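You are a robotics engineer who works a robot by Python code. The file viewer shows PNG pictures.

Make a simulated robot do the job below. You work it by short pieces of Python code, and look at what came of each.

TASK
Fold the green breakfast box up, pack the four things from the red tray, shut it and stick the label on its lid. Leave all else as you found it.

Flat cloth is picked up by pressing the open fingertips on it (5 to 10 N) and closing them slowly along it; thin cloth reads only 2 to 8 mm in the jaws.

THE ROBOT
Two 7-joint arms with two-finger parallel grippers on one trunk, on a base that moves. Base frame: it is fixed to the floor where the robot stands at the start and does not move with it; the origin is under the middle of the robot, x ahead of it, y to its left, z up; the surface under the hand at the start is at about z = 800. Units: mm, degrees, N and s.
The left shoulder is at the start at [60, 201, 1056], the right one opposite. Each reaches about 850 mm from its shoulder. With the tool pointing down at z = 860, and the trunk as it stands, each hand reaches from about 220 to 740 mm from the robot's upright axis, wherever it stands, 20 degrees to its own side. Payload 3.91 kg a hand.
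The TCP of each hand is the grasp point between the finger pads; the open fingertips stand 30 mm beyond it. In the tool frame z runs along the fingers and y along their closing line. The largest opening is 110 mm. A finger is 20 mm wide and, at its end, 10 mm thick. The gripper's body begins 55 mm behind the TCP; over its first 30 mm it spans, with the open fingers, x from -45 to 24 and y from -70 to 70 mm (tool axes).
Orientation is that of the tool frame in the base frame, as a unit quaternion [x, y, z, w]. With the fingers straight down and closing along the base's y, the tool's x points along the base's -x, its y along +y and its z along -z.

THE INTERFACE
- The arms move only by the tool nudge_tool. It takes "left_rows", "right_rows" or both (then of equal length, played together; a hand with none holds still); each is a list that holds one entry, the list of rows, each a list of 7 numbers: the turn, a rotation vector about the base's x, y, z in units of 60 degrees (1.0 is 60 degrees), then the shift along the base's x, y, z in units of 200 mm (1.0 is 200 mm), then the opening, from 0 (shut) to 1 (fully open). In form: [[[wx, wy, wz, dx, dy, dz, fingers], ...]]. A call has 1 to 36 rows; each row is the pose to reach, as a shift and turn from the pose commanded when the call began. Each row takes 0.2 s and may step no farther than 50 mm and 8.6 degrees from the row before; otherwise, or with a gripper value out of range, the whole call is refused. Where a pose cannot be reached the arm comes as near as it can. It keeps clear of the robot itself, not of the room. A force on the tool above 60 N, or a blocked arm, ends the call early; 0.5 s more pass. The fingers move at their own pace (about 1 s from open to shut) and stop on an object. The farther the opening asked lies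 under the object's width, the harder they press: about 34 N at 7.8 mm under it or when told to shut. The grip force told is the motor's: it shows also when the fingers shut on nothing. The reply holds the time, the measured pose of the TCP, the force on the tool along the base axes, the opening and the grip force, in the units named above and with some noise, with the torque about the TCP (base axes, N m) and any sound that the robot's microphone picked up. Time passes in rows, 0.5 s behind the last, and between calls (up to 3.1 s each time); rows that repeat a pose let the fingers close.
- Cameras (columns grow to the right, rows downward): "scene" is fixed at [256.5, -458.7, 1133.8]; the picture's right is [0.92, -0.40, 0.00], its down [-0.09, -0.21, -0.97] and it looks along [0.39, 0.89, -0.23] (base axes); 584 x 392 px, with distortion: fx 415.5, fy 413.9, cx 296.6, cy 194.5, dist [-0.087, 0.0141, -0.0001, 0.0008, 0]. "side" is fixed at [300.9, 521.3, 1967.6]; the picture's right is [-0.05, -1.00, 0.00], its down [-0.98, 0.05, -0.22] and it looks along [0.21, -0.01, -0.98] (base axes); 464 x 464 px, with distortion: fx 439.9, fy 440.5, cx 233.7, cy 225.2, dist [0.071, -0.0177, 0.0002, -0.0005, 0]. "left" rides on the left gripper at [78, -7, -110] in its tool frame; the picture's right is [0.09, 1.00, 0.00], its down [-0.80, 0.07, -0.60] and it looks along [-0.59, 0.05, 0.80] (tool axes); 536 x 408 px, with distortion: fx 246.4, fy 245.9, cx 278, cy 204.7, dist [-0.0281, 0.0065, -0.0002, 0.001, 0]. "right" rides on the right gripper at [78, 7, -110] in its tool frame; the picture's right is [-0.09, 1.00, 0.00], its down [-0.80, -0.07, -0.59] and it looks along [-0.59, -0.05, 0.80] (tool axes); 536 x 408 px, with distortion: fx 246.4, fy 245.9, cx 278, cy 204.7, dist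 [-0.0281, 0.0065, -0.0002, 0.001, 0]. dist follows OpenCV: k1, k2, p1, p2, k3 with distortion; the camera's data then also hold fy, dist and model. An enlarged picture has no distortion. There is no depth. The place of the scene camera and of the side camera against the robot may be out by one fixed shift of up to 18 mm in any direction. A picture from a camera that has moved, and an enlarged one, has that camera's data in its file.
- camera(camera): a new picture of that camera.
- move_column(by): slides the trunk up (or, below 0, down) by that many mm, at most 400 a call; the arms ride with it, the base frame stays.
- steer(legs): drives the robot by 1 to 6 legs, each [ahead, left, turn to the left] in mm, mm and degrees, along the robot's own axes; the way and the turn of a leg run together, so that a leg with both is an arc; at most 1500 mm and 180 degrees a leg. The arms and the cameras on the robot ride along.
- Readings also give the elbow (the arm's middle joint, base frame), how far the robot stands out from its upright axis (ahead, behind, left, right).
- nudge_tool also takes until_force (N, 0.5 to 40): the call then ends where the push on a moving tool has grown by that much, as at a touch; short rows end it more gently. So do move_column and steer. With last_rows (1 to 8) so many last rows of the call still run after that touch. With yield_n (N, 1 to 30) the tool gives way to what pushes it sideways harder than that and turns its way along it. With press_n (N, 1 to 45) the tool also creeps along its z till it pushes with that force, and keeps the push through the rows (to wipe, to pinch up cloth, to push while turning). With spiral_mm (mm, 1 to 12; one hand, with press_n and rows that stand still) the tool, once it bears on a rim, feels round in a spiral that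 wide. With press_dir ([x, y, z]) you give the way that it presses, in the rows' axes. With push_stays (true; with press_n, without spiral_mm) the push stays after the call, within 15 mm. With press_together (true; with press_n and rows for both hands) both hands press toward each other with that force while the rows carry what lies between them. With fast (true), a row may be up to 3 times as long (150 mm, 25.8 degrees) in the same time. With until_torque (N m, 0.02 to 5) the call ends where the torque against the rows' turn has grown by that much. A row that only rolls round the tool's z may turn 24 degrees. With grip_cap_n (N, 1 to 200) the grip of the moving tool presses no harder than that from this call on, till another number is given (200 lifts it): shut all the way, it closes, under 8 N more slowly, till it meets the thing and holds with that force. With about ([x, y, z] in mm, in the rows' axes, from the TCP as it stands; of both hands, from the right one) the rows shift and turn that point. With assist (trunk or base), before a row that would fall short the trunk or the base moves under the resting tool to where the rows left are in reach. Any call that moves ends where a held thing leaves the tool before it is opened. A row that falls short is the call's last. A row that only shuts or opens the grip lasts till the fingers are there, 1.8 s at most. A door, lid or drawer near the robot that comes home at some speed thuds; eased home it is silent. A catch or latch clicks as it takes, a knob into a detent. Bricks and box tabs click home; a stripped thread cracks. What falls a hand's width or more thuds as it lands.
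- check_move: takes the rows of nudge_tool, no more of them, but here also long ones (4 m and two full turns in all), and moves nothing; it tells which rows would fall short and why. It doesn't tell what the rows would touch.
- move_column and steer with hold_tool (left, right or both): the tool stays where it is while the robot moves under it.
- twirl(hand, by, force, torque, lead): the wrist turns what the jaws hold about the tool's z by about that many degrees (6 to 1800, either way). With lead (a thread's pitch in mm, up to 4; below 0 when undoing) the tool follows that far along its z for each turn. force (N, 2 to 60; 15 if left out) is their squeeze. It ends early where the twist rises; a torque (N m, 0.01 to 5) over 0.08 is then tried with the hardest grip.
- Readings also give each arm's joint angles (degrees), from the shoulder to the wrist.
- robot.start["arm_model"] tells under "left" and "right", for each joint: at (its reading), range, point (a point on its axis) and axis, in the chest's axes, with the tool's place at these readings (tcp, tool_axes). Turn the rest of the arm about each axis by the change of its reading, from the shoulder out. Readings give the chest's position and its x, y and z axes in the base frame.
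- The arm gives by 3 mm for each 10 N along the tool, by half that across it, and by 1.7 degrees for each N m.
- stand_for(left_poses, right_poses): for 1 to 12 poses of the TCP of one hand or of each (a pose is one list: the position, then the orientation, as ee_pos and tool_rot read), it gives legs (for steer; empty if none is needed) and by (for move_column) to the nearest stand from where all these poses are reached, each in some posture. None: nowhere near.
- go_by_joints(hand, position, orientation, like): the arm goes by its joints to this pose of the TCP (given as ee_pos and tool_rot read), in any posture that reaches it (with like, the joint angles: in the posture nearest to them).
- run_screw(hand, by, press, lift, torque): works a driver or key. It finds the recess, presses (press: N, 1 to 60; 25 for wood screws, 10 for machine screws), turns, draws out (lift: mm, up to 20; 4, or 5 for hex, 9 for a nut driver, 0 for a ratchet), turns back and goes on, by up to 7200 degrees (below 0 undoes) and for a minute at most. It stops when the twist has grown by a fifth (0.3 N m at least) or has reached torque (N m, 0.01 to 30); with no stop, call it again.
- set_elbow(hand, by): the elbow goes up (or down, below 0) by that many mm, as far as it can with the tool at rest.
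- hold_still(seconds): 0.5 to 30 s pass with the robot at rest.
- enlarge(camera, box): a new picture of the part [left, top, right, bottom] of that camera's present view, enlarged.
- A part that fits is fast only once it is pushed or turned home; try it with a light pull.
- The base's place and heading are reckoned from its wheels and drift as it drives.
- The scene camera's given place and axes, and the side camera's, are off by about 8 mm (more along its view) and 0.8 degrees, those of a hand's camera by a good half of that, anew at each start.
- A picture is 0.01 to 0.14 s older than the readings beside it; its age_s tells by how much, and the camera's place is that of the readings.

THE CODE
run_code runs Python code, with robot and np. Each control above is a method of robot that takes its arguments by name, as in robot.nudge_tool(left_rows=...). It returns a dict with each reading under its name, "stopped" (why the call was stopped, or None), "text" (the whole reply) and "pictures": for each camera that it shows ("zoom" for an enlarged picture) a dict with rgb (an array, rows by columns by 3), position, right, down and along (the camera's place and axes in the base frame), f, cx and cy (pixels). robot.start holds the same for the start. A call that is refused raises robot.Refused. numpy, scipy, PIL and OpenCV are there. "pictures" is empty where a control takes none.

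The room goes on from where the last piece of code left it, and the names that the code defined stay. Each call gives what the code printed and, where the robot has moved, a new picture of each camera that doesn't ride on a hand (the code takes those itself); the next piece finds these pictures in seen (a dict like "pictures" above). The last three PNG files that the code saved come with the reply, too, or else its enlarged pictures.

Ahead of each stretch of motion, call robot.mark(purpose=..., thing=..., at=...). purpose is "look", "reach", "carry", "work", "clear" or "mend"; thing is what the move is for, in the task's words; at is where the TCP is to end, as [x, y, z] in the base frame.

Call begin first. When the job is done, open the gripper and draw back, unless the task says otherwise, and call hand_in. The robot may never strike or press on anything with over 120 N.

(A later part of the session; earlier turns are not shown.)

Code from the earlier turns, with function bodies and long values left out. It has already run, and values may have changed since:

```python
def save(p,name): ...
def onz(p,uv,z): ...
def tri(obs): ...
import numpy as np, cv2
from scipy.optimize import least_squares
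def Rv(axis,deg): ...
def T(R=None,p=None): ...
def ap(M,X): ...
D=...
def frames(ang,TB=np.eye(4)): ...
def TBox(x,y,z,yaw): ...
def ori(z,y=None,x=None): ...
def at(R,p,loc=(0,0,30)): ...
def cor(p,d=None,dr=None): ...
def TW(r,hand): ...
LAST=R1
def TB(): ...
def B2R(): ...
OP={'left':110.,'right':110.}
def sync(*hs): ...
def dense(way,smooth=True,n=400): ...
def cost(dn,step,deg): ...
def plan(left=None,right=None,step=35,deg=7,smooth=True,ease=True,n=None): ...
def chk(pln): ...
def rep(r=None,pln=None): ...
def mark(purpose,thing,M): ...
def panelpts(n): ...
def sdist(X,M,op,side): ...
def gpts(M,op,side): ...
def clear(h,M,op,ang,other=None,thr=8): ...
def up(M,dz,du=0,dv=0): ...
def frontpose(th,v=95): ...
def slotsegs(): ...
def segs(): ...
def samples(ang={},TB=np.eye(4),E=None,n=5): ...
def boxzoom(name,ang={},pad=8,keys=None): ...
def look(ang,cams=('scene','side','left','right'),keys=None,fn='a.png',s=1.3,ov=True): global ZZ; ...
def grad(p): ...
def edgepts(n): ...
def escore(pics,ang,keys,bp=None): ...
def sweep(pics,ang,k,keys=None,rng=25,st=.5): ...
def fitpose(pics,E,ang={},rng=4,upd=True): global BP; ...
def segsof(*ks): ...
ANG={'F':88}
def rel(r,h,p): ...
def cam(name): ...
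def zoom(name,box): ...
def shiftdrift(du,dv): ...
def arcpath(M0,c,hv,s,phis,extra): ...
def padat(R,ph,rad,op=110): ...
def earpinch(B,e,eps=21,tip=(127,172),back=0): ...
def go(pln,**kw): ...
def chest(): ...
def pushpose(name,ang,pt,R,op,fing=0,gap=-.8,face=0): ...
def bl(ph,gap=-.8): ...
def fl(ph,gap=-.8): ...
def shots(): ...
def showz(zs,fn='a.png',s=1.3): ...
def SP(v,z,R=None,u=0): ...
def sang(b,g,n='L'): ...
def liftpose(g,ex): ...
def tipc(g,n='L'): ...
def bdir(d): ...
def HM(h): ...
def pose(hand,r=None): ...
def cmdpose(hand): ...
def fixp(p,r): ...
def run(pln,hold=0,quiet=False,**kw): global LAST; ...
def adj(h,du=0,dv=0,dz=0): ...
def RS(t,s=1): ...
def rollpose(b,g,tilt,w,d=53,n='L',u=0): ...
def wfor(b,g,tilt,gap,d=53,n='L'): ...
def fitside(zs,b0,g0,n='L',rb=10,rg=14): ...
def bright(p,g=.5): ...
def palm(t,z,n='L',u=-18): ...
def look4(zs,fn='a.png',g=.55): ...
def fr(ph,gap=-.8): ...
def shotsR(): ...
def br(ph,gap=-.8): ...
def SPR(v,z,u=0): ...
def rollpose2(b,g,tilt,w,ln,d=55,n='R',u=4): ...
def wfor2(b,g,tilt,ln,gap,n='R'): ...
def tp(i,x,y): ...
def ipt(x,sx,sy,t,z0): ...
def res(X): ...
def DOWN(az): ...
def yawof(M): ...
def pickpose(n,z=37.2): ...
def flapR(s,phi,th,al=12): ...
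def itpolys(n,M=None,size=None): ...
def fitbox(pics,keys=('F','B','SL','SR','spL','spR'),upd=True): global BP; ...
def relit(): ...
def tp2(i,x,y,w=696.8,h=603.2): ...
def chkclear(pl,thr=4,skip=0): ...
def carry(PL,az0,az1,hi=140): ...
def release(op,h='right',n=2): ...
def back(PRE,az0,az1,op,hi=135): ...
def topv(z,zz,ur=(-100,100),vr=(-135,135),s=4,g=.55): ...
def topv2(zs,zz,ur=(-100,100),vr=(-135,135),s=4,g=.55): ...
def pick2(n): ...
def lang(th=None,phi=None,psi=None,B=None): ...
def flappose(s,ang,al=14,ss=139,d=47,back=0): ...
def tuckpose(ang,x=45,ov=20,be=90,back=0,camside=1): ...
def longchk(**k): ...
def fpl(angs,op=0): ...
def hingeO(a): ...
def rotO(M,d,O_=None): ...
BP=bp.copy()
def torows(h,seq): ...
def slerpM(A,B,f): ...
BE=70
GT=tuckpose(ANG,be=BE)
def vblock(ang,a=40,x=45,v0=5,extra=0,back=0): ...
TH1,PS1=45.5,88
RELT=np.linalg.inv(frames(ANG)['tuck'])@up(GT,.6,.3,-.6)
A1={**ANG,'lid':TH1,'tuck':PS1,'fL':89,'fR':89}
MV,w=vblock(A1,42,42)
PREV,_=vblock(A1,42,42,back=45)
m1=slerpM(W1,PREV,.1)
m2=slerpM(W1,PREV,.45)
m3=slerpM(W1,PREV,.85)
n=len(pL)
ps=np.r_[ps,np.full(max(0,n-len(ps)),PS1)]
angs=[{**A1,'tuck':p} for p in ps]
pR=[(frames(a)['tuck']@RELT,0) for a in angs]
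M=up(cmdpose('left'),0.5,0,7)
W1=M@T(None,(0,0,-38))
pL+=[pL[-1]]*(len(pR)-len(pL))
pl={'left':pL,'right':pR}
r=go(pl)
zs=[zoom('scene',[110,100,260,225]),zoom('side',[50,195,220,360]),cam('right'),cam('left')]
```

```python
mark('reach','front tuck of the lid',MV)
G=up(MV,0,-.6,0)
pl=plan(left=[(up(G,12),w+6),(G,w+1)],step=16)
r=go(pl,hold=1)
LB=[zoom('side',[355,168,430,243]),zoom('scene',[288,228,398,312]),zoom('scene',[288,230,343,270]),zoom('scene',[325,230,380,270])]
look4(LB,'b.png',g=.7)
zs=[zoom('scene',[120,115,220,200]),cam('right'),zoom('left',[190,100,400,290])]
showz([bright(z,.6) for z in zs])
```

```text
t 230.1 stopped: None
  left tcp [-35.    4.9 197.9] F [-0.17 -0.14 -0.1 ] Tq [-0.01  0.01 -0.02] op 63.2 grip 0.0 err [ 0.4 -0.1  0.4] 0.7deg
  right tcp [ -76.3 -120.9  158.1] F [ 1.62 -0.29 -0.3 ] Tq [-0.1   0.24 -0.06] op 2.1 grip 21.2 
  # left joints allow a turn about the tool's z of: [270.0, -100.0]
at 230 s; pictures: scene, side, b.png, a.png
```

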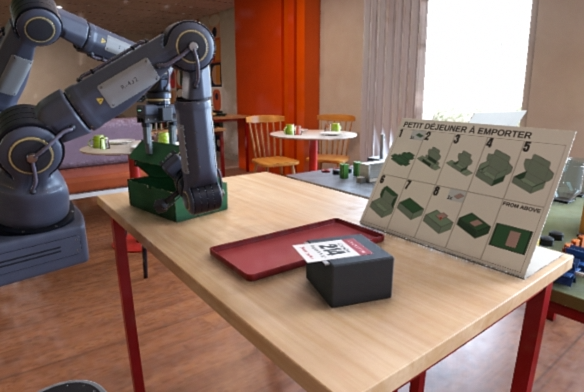

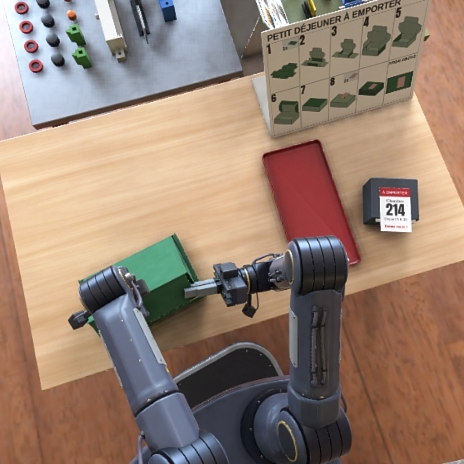

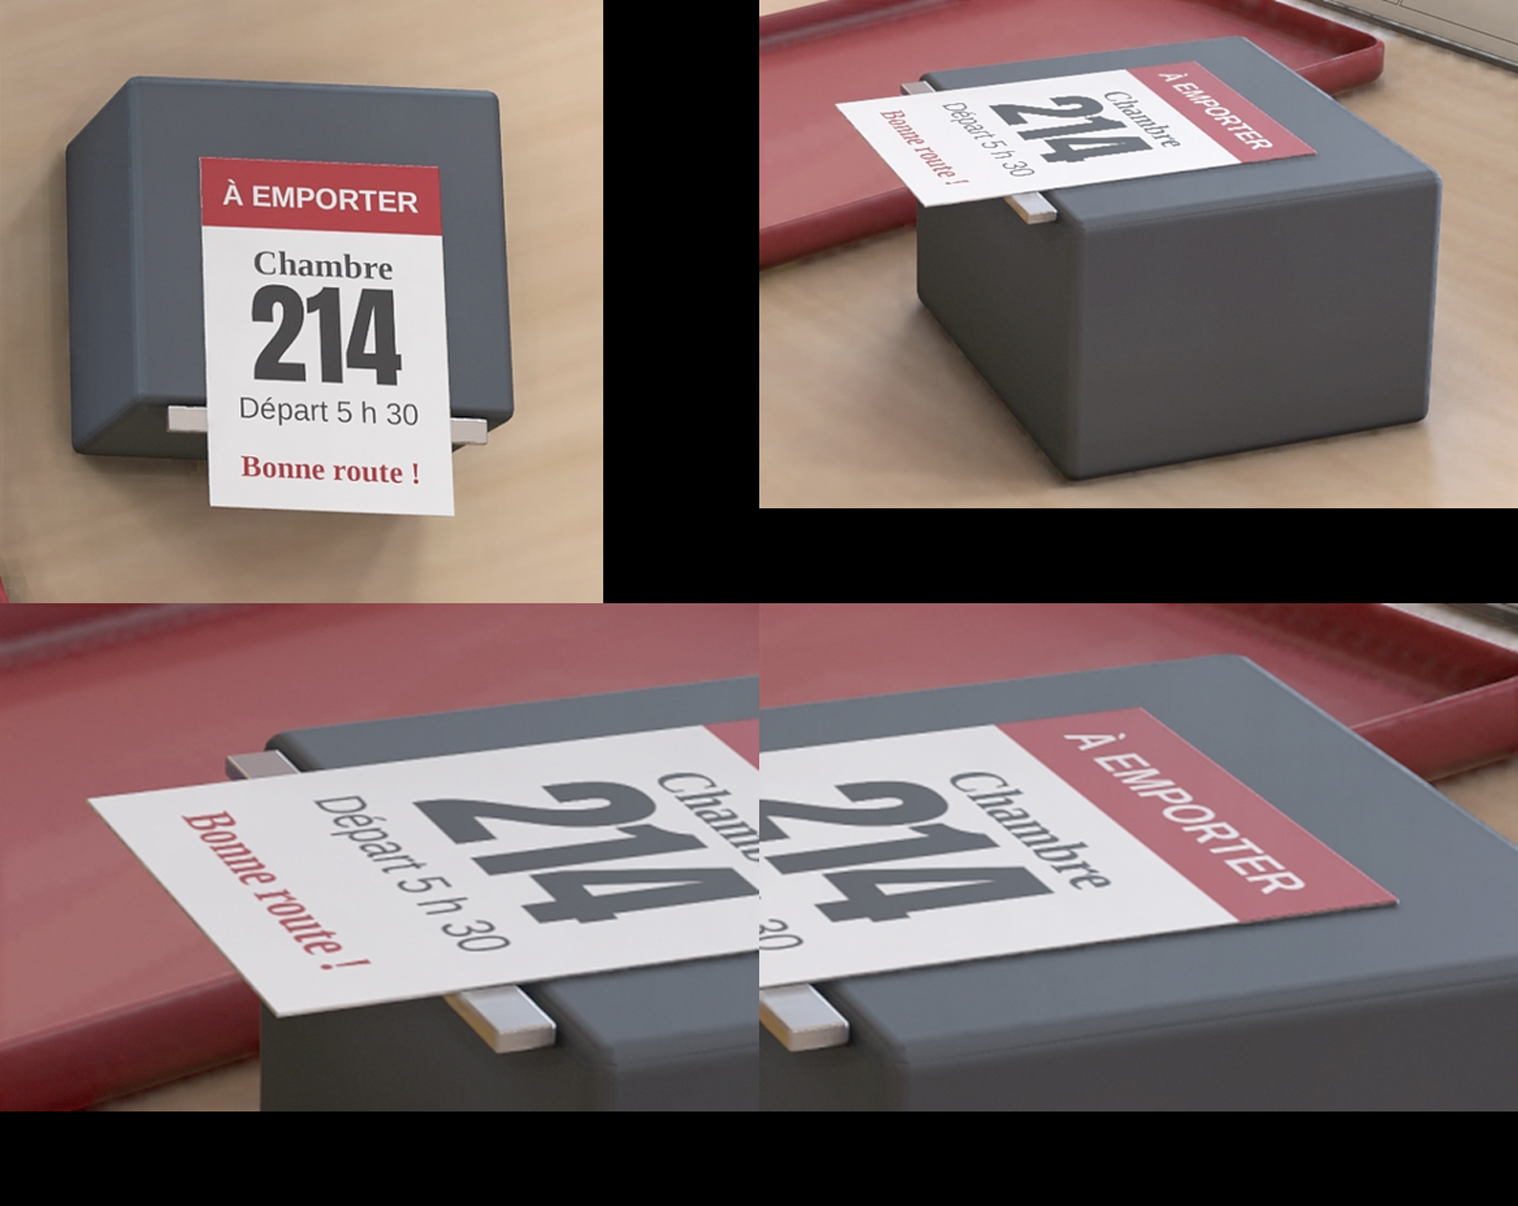

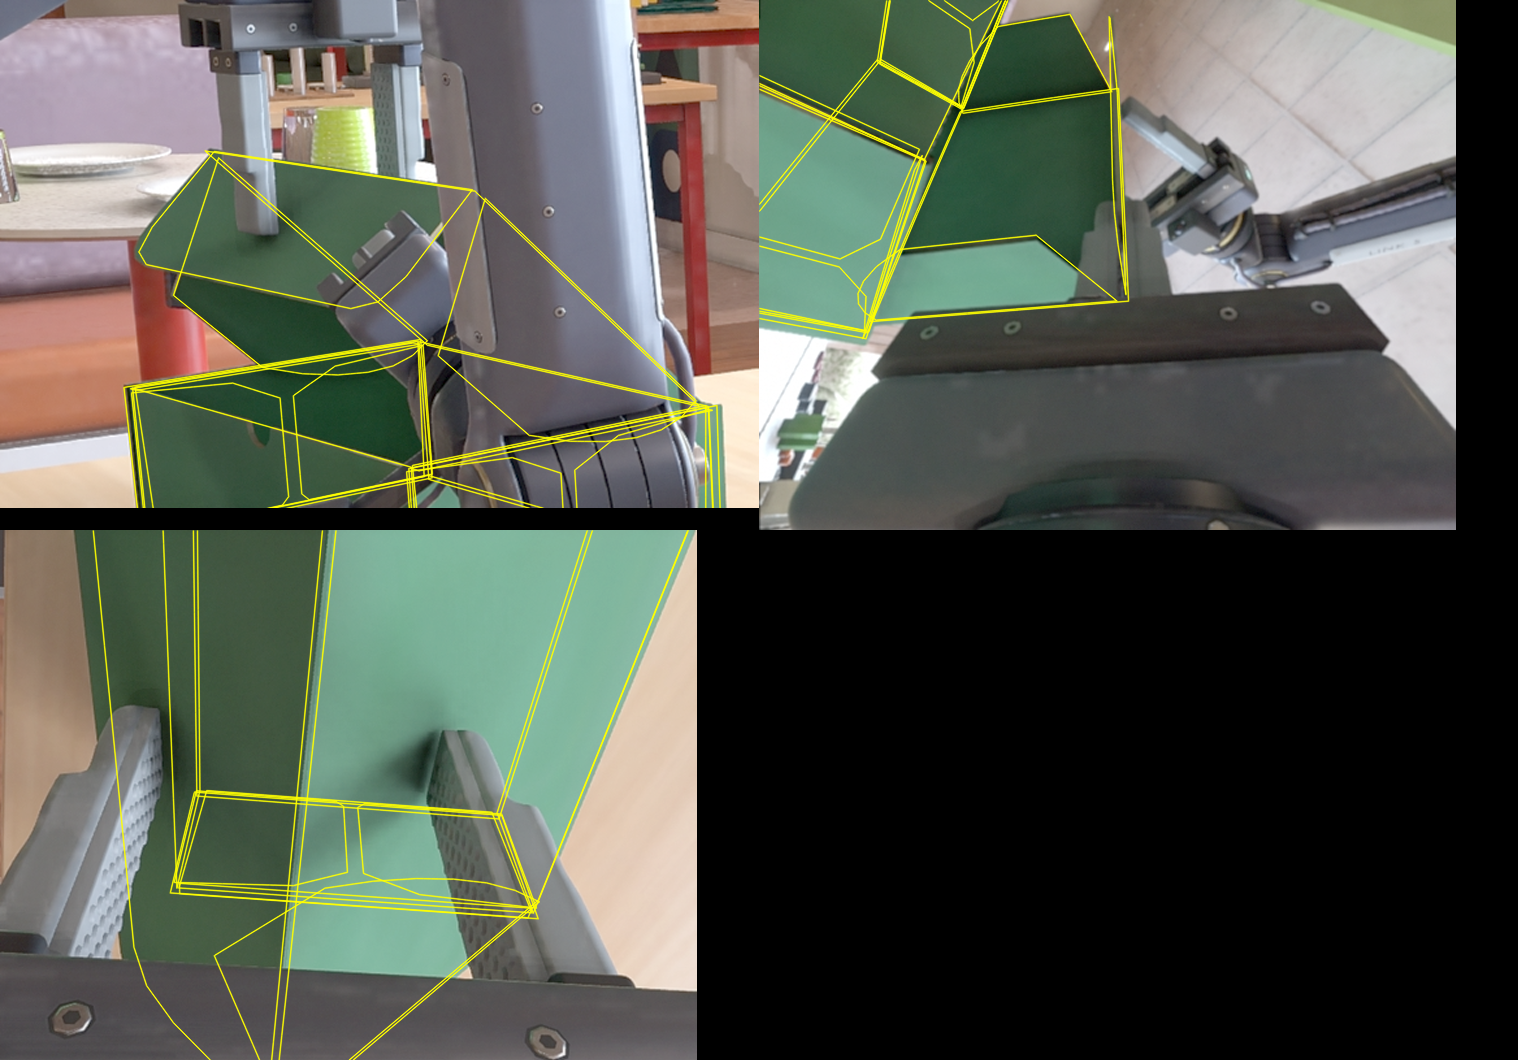

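```python
QL=[cor(p) for p in LB]
prs={'FL':[(0,199,157),(3,1142,708)],'FR':[(0,437,165),(3,1399,901)],'NR':[(0,454,516),(2,277,1016)],'NL':[(0,210,506),(2,87,798)],'barNR':[(0,487,445),(2,497,1030)],'barFR':[(0,487,419),(2,555,1021)]}
LP={}
for k,v in prs.items():
    X,e=tri([(QL[i],tp(i,x,y)) for i,x,y in v]);LP[k]=X;print(k,X.round(1),np.round(e,1),'box',ap(np.linalg.inv(TB()),X).round(1))
print(np.linalg.norm(LP['FL']-LP['NL']),np.linalg.norm(LP['FR']-LP['NR']),np.linalg.norm(LP['FL']-LP['FR']),np.linalg.norm(LP['NL']-LP['NR']))
for uv in [(130,77),(498,92),(513,420),(138,398)]: print(ap(np.linalg.inv(TB()),onz(QL[0],tp(0,*uv),LP['FL'][2]-1)[0]).round(0))
for uv in [(40,387),(463,262)]: print('table edge',ap(np.linalg.inv(TB()),onz(cor(cam('side')),uv,799.5)[0]).round(0))
save(cv2.resize(zoom('scene',[370,170,550,270])['rgb'],None,fx=2.2,fy=2.2,interpolation=cv2.INTER_CUBIC),'a.png')
```

```text
FL [637.5 136.  874.7] [0.4 0.4] box [ -50.6 -649.    75.2]
FR [630.8  60.7 874.6] [0. 0.] box [ -88.4 -714.6   75.1]
NR [517.   70.8 874.6] [0.2 0.2] box [-187.4 -657.5   75.1]
NL [523.9 146.5 875. ] [0.4 0.4] box [-149.3 -591.7   75.5]
barNR [539.6  57.  874.2] [0.6 0.6] box [-172.7 -679.5   74.7]
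barFR [547.5  56.1 874.5] [0.2 0.2] box [-165.9 -683.7   75. ]
114.04293322543136 114.28290028286506 75.62325278886269 76.03470135705098
[ -18. -644.   74.]
[ -77. -746.   74.]
[-170. -691.   74.]
[-109. -590.   74.]
table edge [-90. 329.   0.]
table edge [-316. -766.    0.]
at 230 s; pictures: a.png
```

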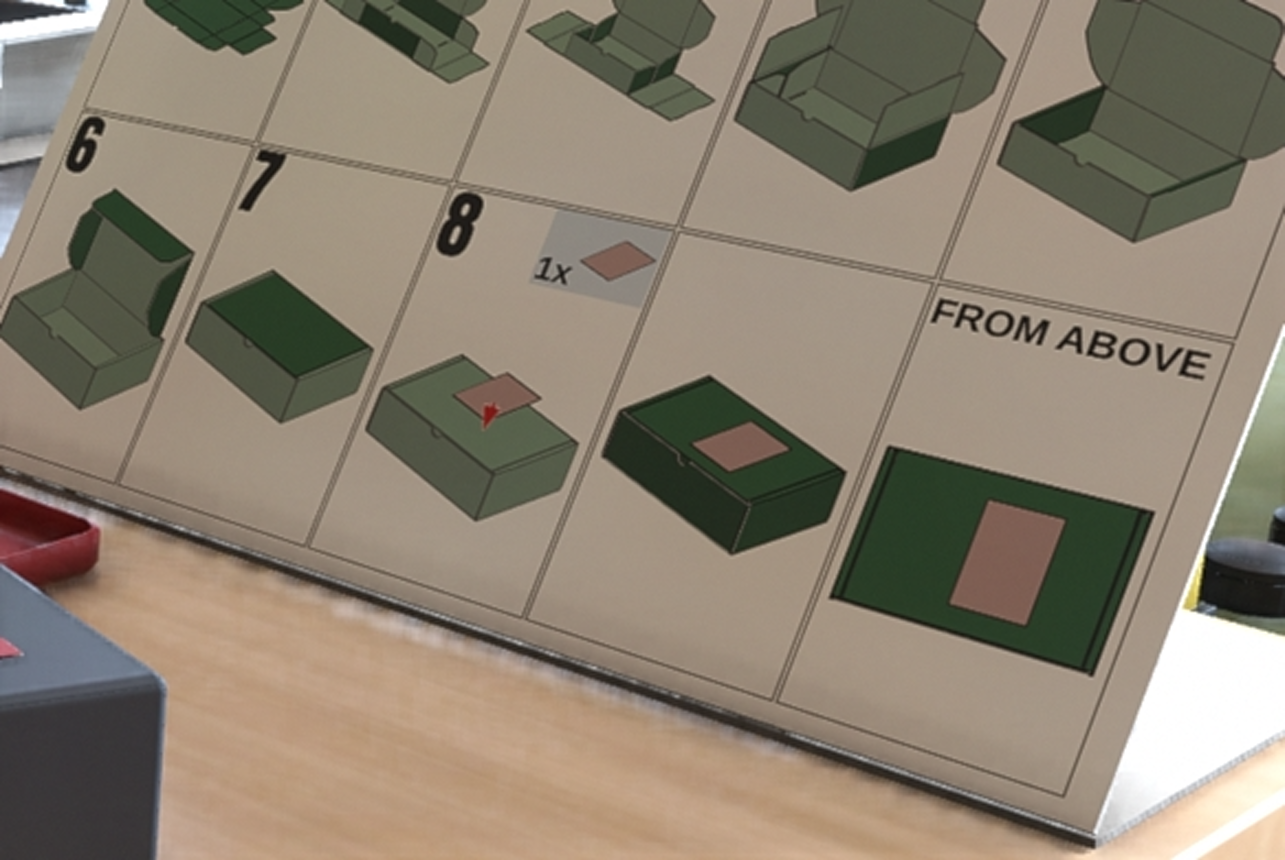

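```python
M=cmdpose('right');W=up(M@T(None,(0,0,-55)),20)
mark('clear','front tuck of the lid',W)
Mo=M@T(None,(0,1.5,0));print(M[:3,1].round(2))
pl={'right':[(M,20),(M,20),(M@T(None,(0,0,-12)),20),(up(M@T(None,(0,0,-35)),3),20),(up(M@T(None,(0,0,-50)),14),20),(W,20)]}
r=go(pl)
VZ=[zoom('scene',[120,115,220,200]),cam('right'),zoom('left',[190,100,400,290]),zoom('side',[75,225,215,355])]
print(sweep(VZ,ANG,'lid',['lid','tuck','fL','fR'],rng=6),sweep(VZ,ANG,'tuck',rng=12))
showz([bright(z,.6) for z in VZ])
```

```text
[-0.69  0.    0.73]
t 232.2 stopped: None
  left tcp [-35.7   5.1 198.6] F [-2.24  0.13  2.5 ] Tq [-0.    0.14  0.02] op 63.6 grip 1.5 
  right tcp [ -90.5 -171.5  164.7] F [-0.34  0.7  -1.1 ] Tq [-0.01 -0.01  0.05] op 20.1 grip 0.1 err [-1.5  1.  -0.2] 0.2deg
  # right joints allow a turn about the tool's z of: [110.0, -270.0]
(45.5, 370.8, 228.3) (88.0, 149.6, 82.4)
at 232 s; pictures: scene, side, a.png
```

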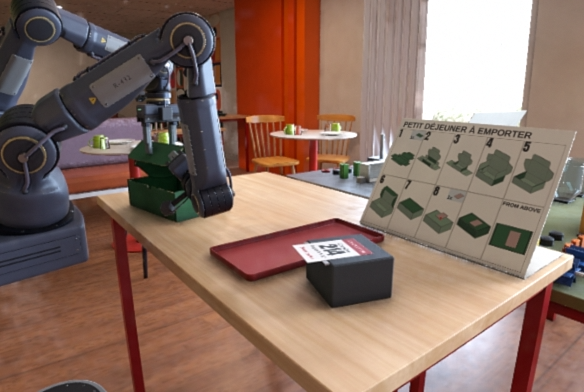

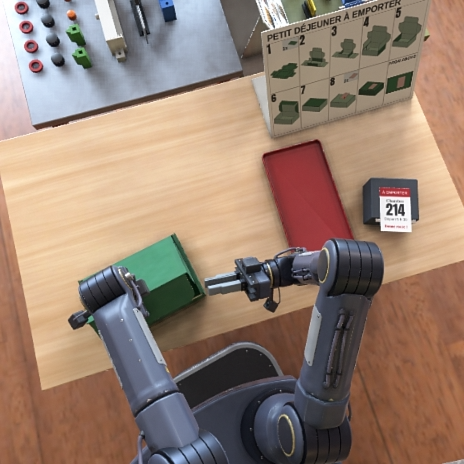

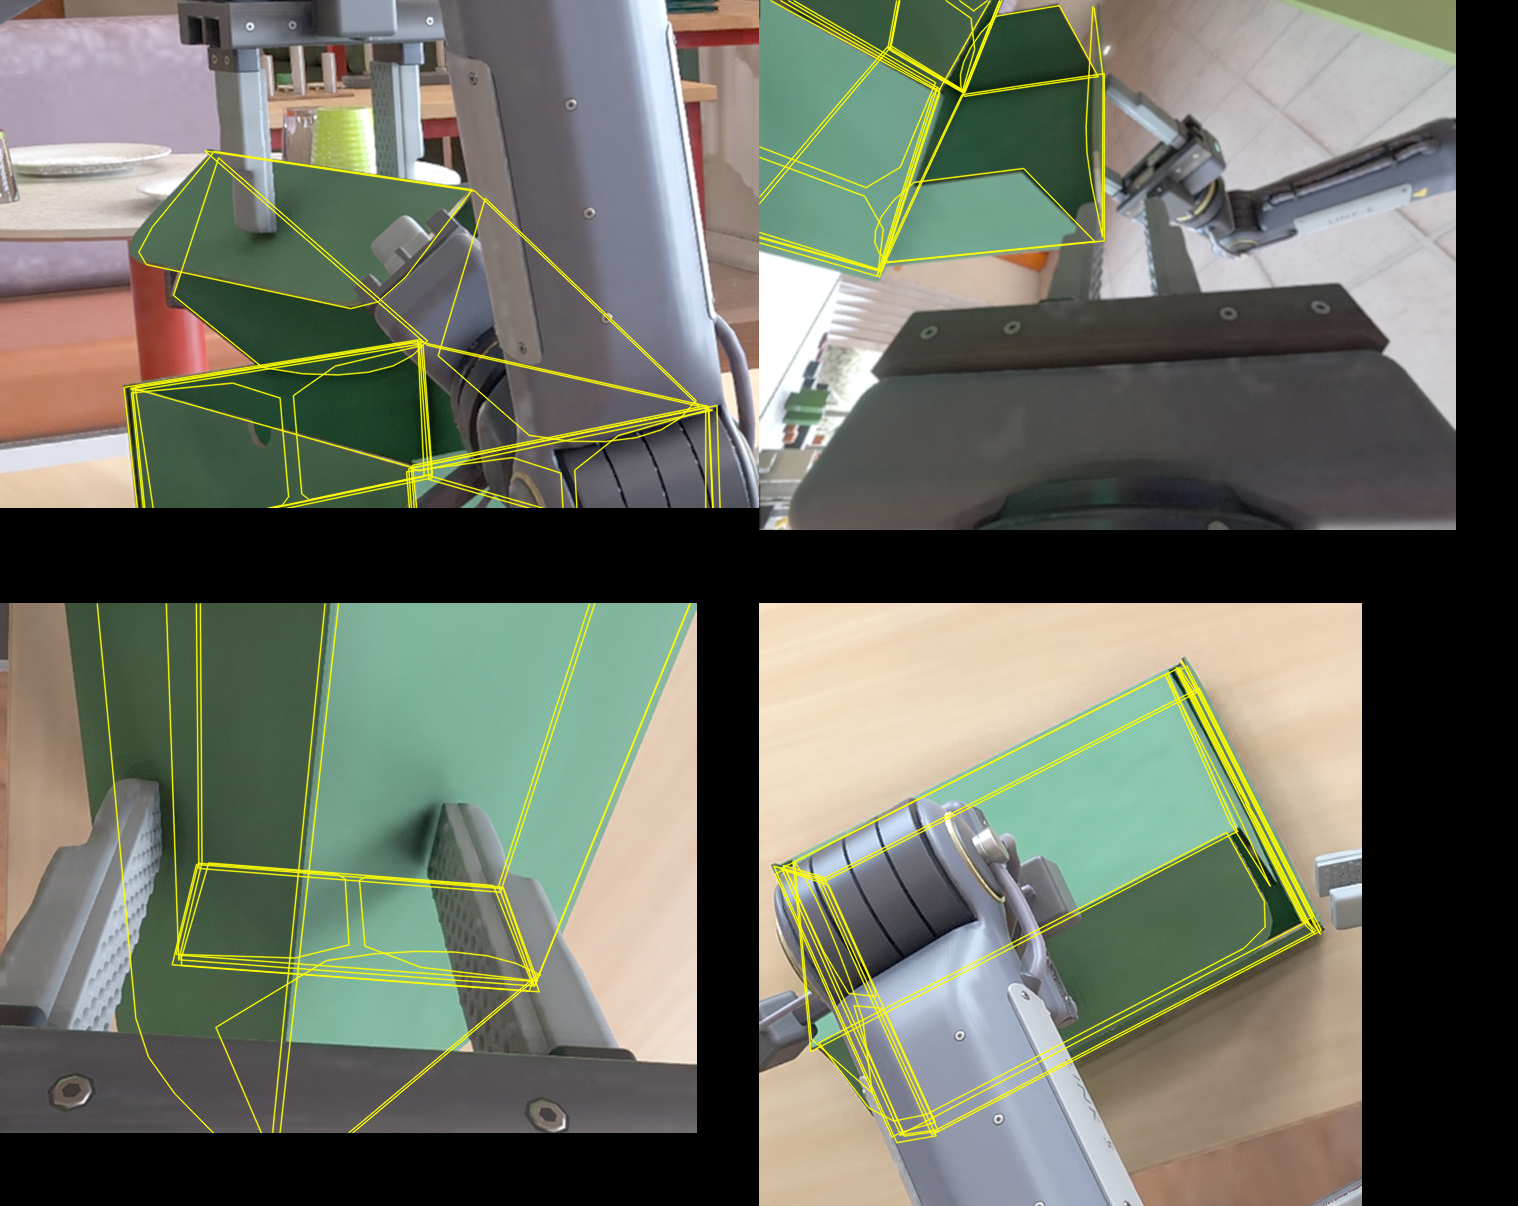

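```python
def vb(th,ps):
    M,w=vblock({**ANG,'B':90,'lid':th,'tuck':ps},42,42,extra=-1);return (up(M,-.6,.4),w)
sq=[vb(46.5,94),vb(48,100),vb(50,106),vb(52.5,111.5),vb(56,111.5),vb(59,111.5),vb(61,111.5)]
print([round(w,1) for M,w in sq])
mark('work','front tuck of the lid',sq[-1][0]);r=go({'left':sq})
ANG.update(lid=61,tuck=109)
VZ=[zoom('scene',[120,135,220,220]),zoom('right',[0,0,330,250]),zoom('left',[190,40,400,290]),zoom('side',[75,225,215,355])]
print(sweep(VZ,ANG,'lid',['lid','fL','fR'],rng=6),sweep(VZ,ANG,'tuck',rng=12))
showz([bright(z,.6) for z in VZ]);look4(VZ,'b.png')
```

```text
[58.5, 55.3, 51.9, 48.8, 48.8, 48.8, 48.8]
t 235.1 stopped: None
  left tcp [-59.5   6.8 156.2] F [0.12 0.27 0.5 ] Tq [0.01 0.09 0.01] op 48.9 grip 0.0 err [-0.2  1.8  0.5] 0.6deg
  right tcp [ -90.4 -171.9  165. ] F [ 0.85 -0.05  0.1 ] Tq [-0.03  0.01  0.02] op 20.1 grip 0.0 
  # left joints allow a turn about the tool's z of: [280.0, -110.0]
(62.0, 70.7, 60.5) (101.0, 84.6, 57.1)
at 235 s; pictures: scene, side, a.png, b.png
```

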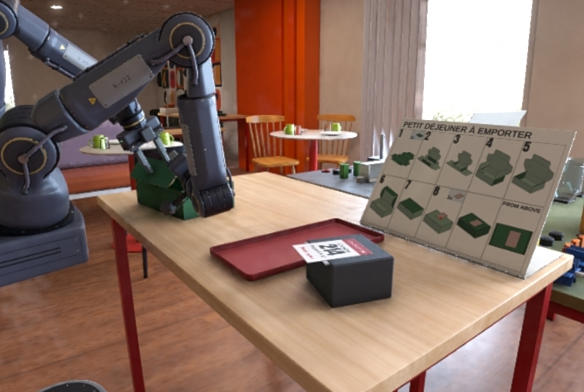

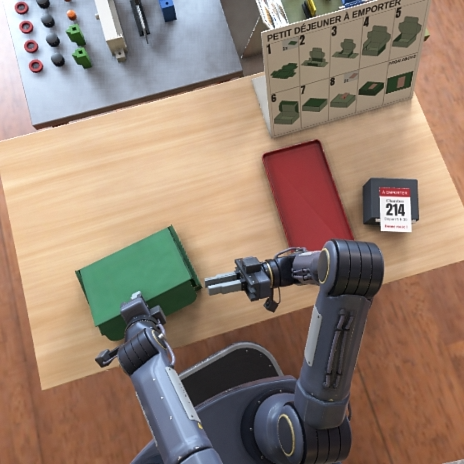

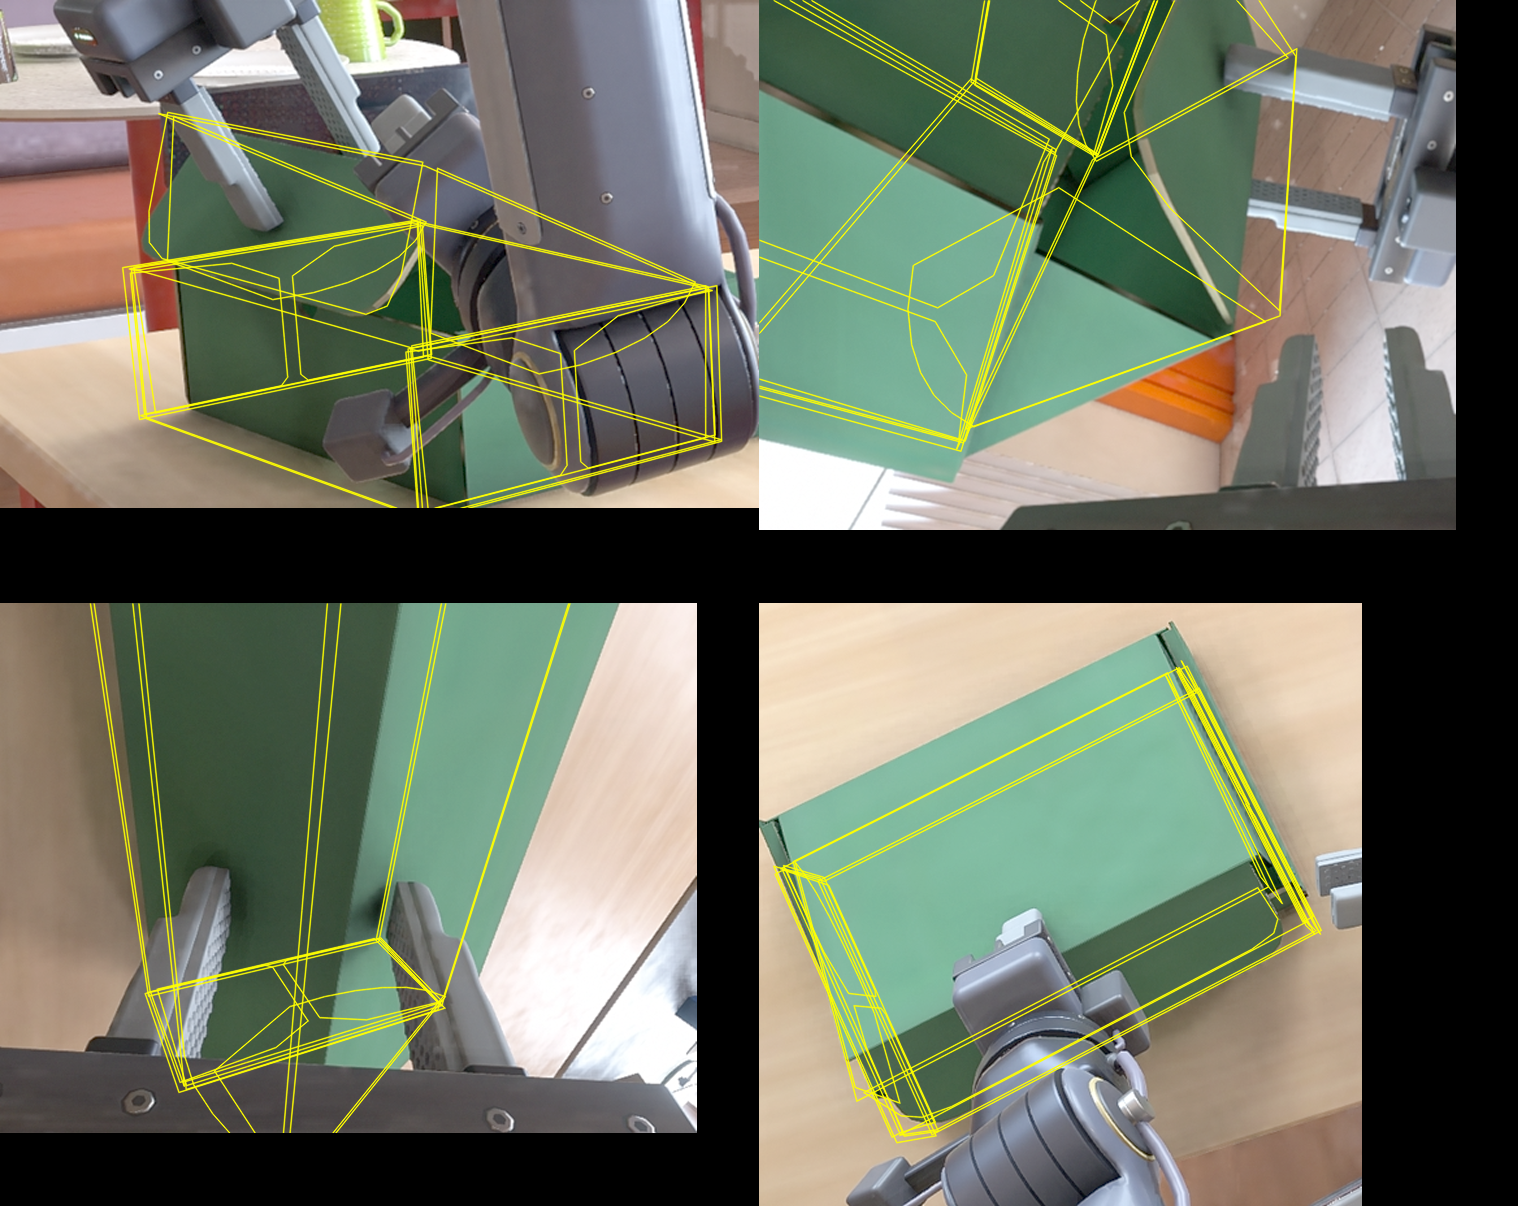

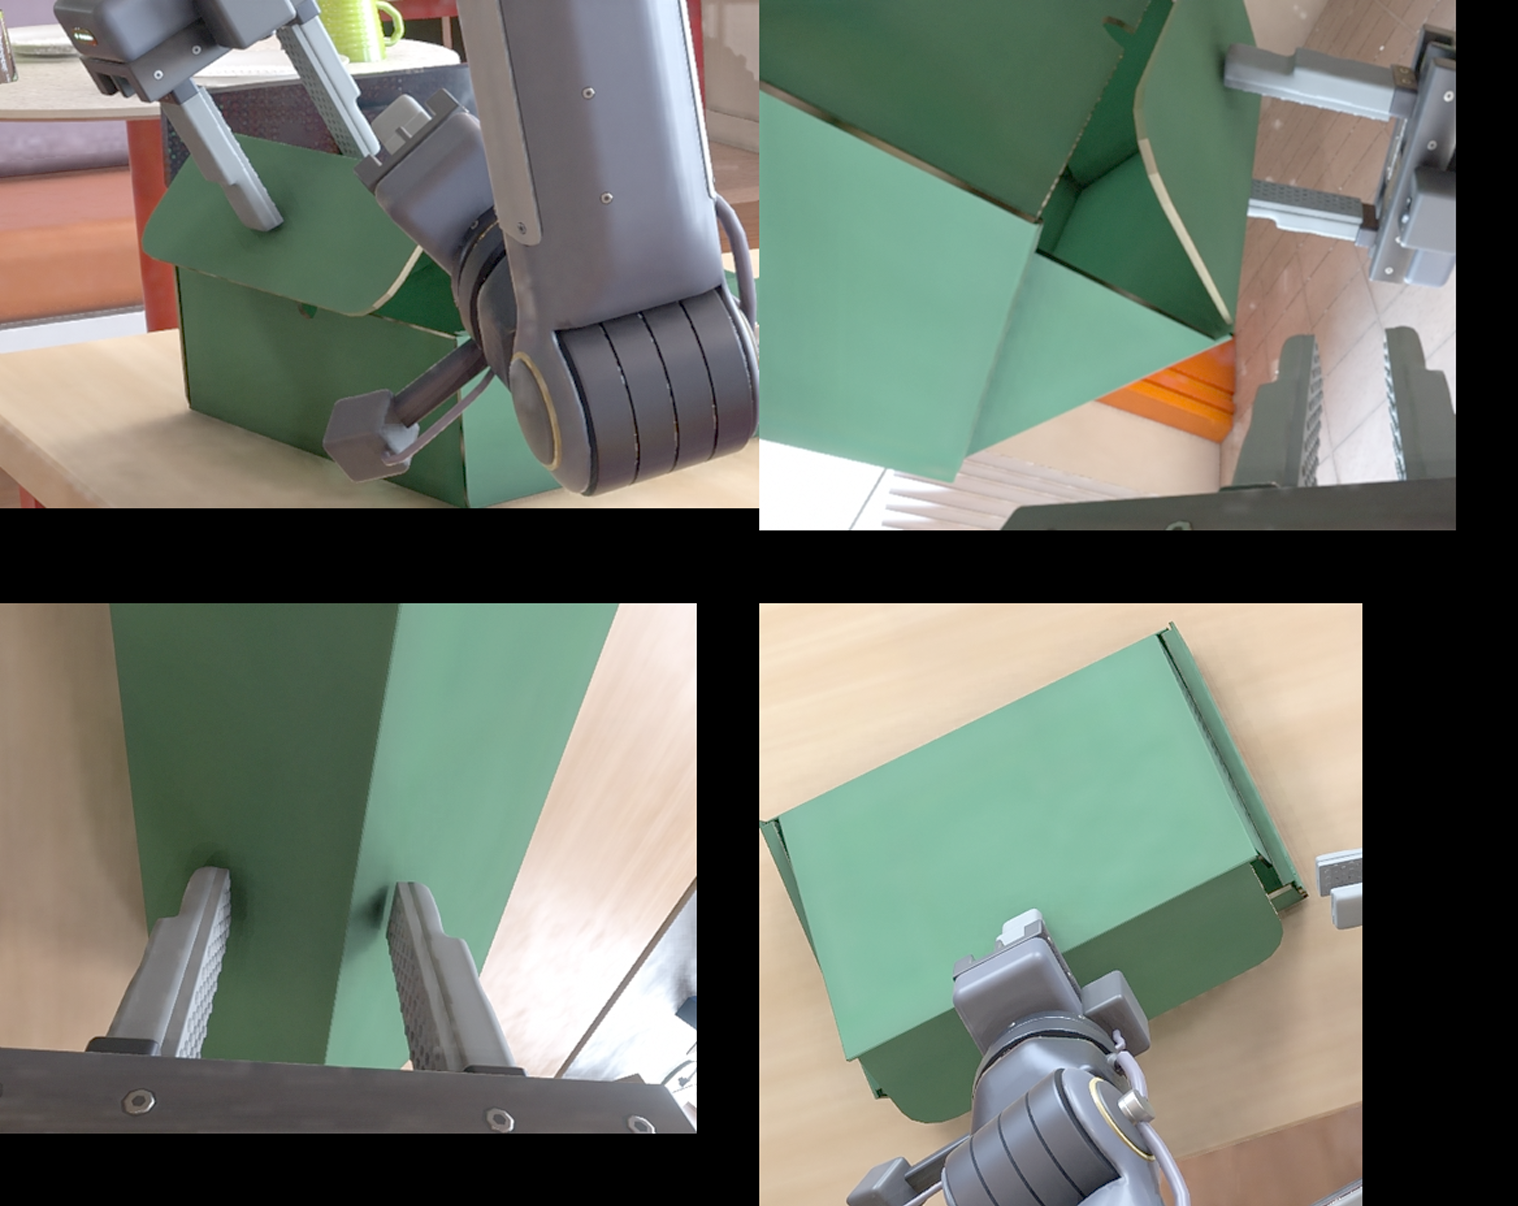

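```python
BP0=BP.copy();BP[:2]+=TB()[:2,:2]@[20,-2]
ANG.update(B=90,lid=65,tuck=72,fL=89,fR=89)
VZ=[zoom('scene',[120,135,220,220]),zoom('right',[0,0,330,250]),zoom('left',[190,40,400,290]),zoom('side',[65,215,215,355])]
for it in range(2):
    fitbox([VZ[0],VZ[1],VZ[3]],keys=('F','SR','spR','spL','B'))
    print(sweep(VZ,ANG,'lid',['lid','fR'],rng=8),sweep(VZ,ANG,'tuck',rng=15))
print('total',(TBox(*BP0)[:3,:3].T@(BP-BP0)[:3]).round(1),(BP-BP0)[3].round(2))
print('tip',ap(frames(ANG)['tuck'],[D['t1'],0,0]).round(1),pose('left')[:3,3].round(1))
showz([bright(z,.6) for z in VZ])
```

```text
box moved [0.5 5.5 0. ] 1.77 score 153 118
(64.5, 41.6, 36.5) (83.5, 78.3, 46.3)
box moved [0.2 0.2 0. ] -0.03 score 154 153
(64.5, 40.6, 36.3) (84.0, 76.0, 53.7)
total [20.6  3.7  0. ] 1.74
tip [-104.4    0.    91.3] [-80.    5.5 156.2]
at 235 s; pictures: a.png
```

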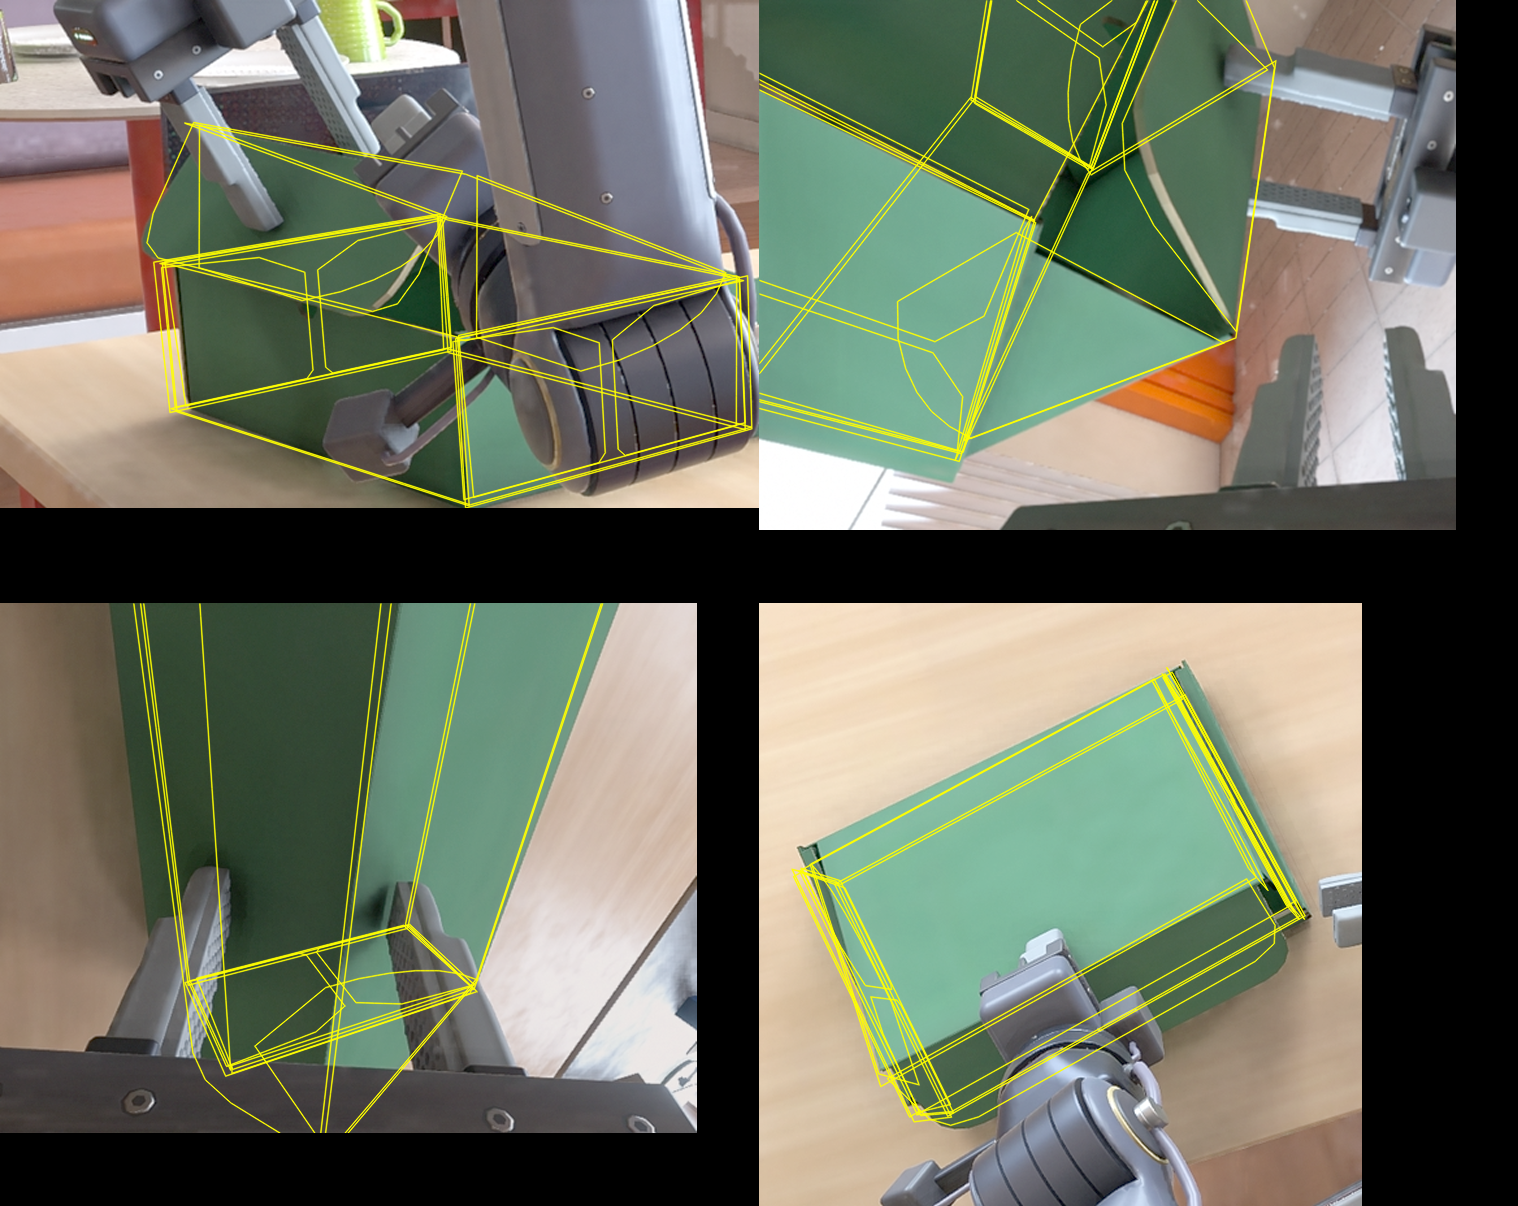

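```python
BP=BP0.copy();q=cor(VZ[3])
Xs=np.array([ap(np.linalg.inv(TB()),onz(q,tp(3,*uv),BP[2]+80)[0]) for uv in [(799,847),(1185,661),(1310,914)]]);print(Xs.round(1))
Mo=np.array([[85,129.5],[85,-130.3],[-85.5,-130.3]])
o=least_squares(lambda x:((Mo@Rv((0,0,1),x[2])[:2,:2].T+x[:2])-Xs[:,:2]).ravel(),[20,0,0]);print(o.x,o.fun.round(1))
BP[:2]+=TB()[:2,:2]@o.x[:2];BP[3]+=o.x[2]
best=max((escore(VZ,{**ANG,'lid':t,'tuck':p},['lid','tuck']),t,p) for t in np.arange(58,74,1.) for p in np.arange(52,84,2.));print(best)
ANG.update(lid=best[1],tuck=best[2]);print(sweep(VZ,ANG,'lid',['lid','tuck'],rng=2),sweep(VZ,ANG,'tuck',rng=3))
print('tip',ap(frames(ANG)['tuck'],[D['t1'],0,0]).round(1),pose('left')[:3,3].round(1))
showz([bright(z,.6) for z in VZ])
```

```text
[[ 111.8  124.6   80. ]
 [ 107.6 -133.    80. ]
 [ -67.7 -131.5   80. ]]
[23.37232794 -2.30004076 -1.27395337] [-0.6  0.7 -2.1 -1.5  2.7  0.9]
(np.float64(143.16472222003875), np.float64(67.0), np.float64(74.0))
(66.5, 145.7, 106.4) (75.0, 155.3, 135.0)
tip [-113.7    0.    91.1] [-83.1   7.3 156.2]
at 235 s; pictures: a.png
```

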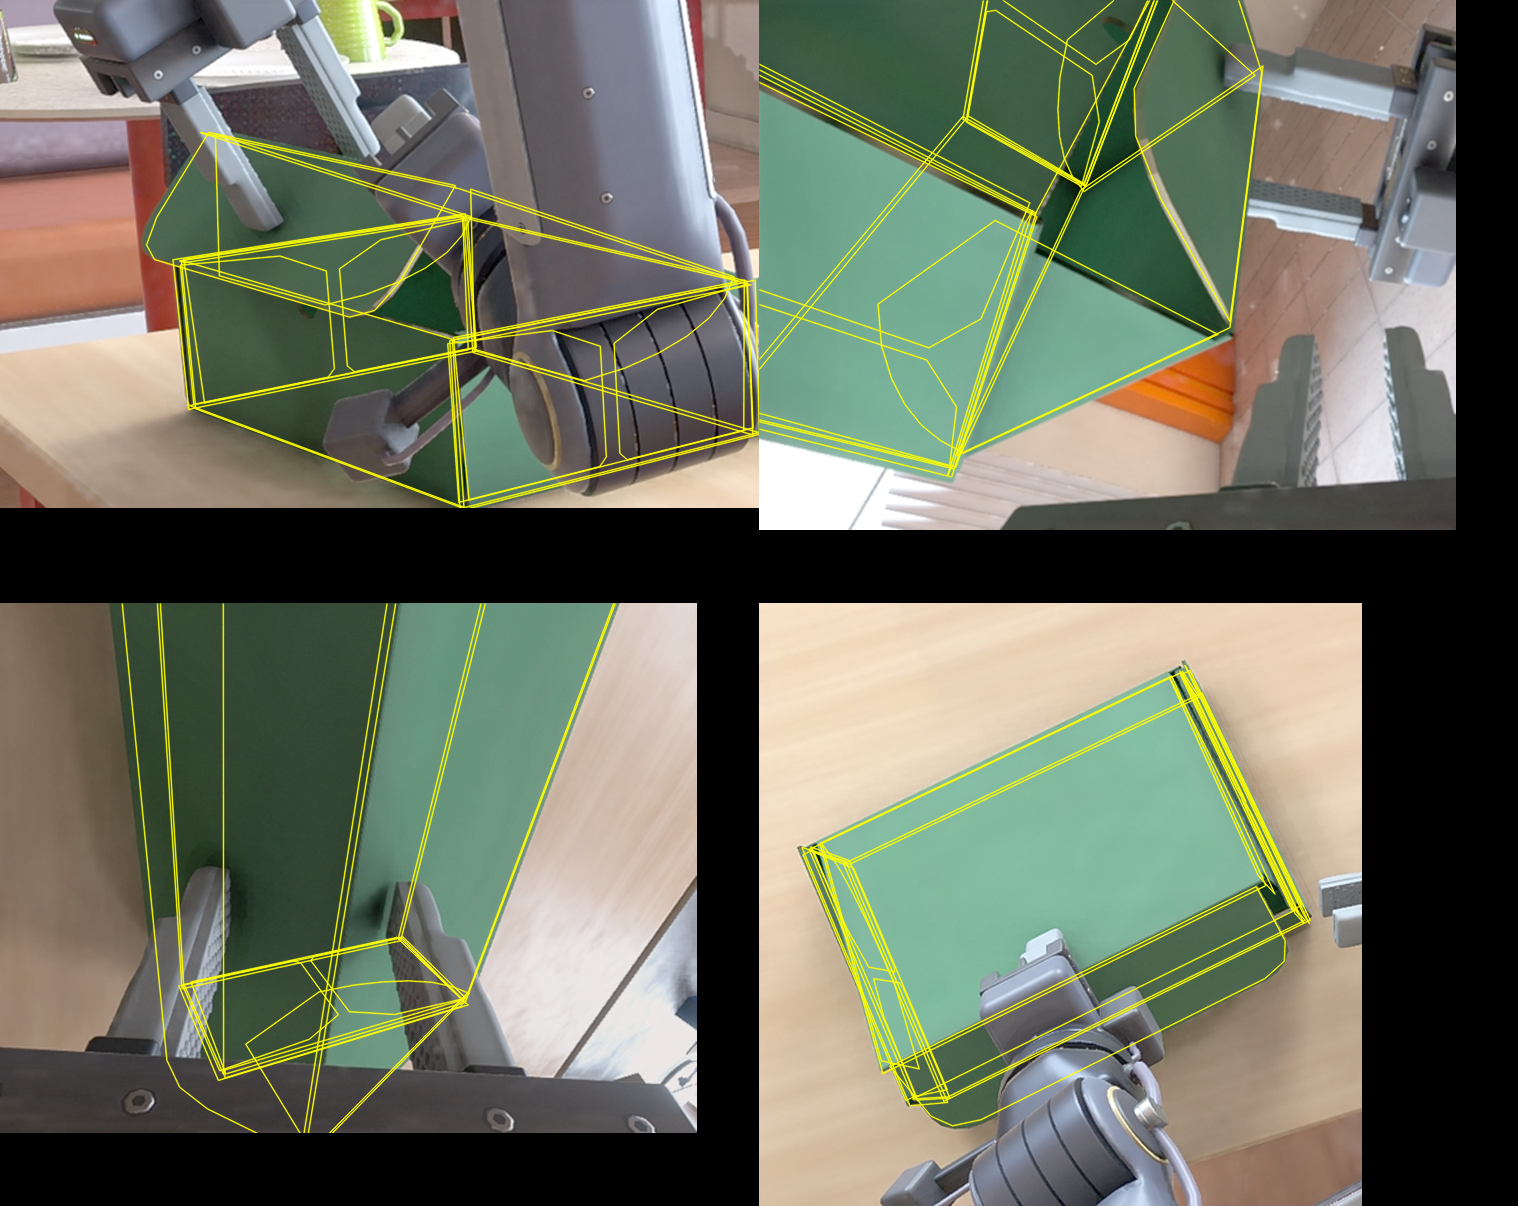

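```python
BP[:2]+=TB()[:2,:2]@[.7,0];relit()
ANG.update(B=89.5,lid=67,tuck=74.5,fL=89,fR=89)
Ml=pose('left');w=LAST['left_opening'];F=frames(ANG)
for nm,y in(('A',1),('B',-1)):
    for sg in (1,-1):
        p=ap(Ml,[0,sg*w/2,30]);k='lid' if p[0]>-70 else 'tuck';print(k,(ap(np.linalg.inv(F[k]),p)-[D['l1'],0,0]).round(1))
    break
STOP=T(DOWN(180),(98.5,-35,82))
M=cmdpose('right')
m1=slerpM(M,STOP,.25);m1[:3,3]=[-70,-195,195]
m2=slerpM(M,STOP,.7);m2[:3,3]=[40,-170,190]
m3=slerpM(M,STOP,1);m3[:3,3]=[104,-60,150]
pl=plan(right=[(m1,40),(m2,70),(m3,96),(up(STOP,35,4),96),(up(STOP,0,2.5),96)],step=36,deg=8)
for i,(M_,o) in enumerate(pl['right']): print(i,M_[:3,3].round(0),clear('right',M_,o,ANG,other=(Ml,w),thr=14))
print(chk(pl))
```

```text
lid [-19.8   7.8  -1.3]
tuck [36.5  6.9 -0.5]
0 [-104. -178.  171.] []
1 [ -94. -187.  183.] []
2 [ -82. -193.  192.] []
3 [ -69. -195.  195.] []
4 [ -52. -194.  195.] []
5 [ -34. -191.  194.] []
6 [ -14. -188.  194.] []
7 [   5. -183.  193.] []
8 [  24. -177.  191.] []
9 [  39. -170.  190.] []
10 [  59. -155.  186.] []
11 [  79. -128.  179.] []
12 [ 95. -99. 169.] []
13 [103. -68. 155.] []
14 [103. -42. 133.] []
15 [102. -35.  99.] ['B/f+tip 6.2', 'B/f-tip 6.2', 'lid/f+tip 7.1', 'lid/f-tip 7.1']
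16 [101. -35.  82.] ['B/f+tip 5.5', 'B/f+mid 4.5', 'B/f-tip 5.5', 'B/f-mid 4.5', 'lid/f+tip 6.4', 'lid/f+mid 5.3', 'lid/f-tip 6.4', 'lid/f-mid 5.3']
right hand would fall short: row 14, 15, 16, 17 (row 14: the arm would meet the other arm; short by 19.0 mm and 4.0 degrees; another posture of the arm reaches the last pose; with assist the robot looks for a place from which the rows are in reach)
at 235 s; pictures: scene, side
```

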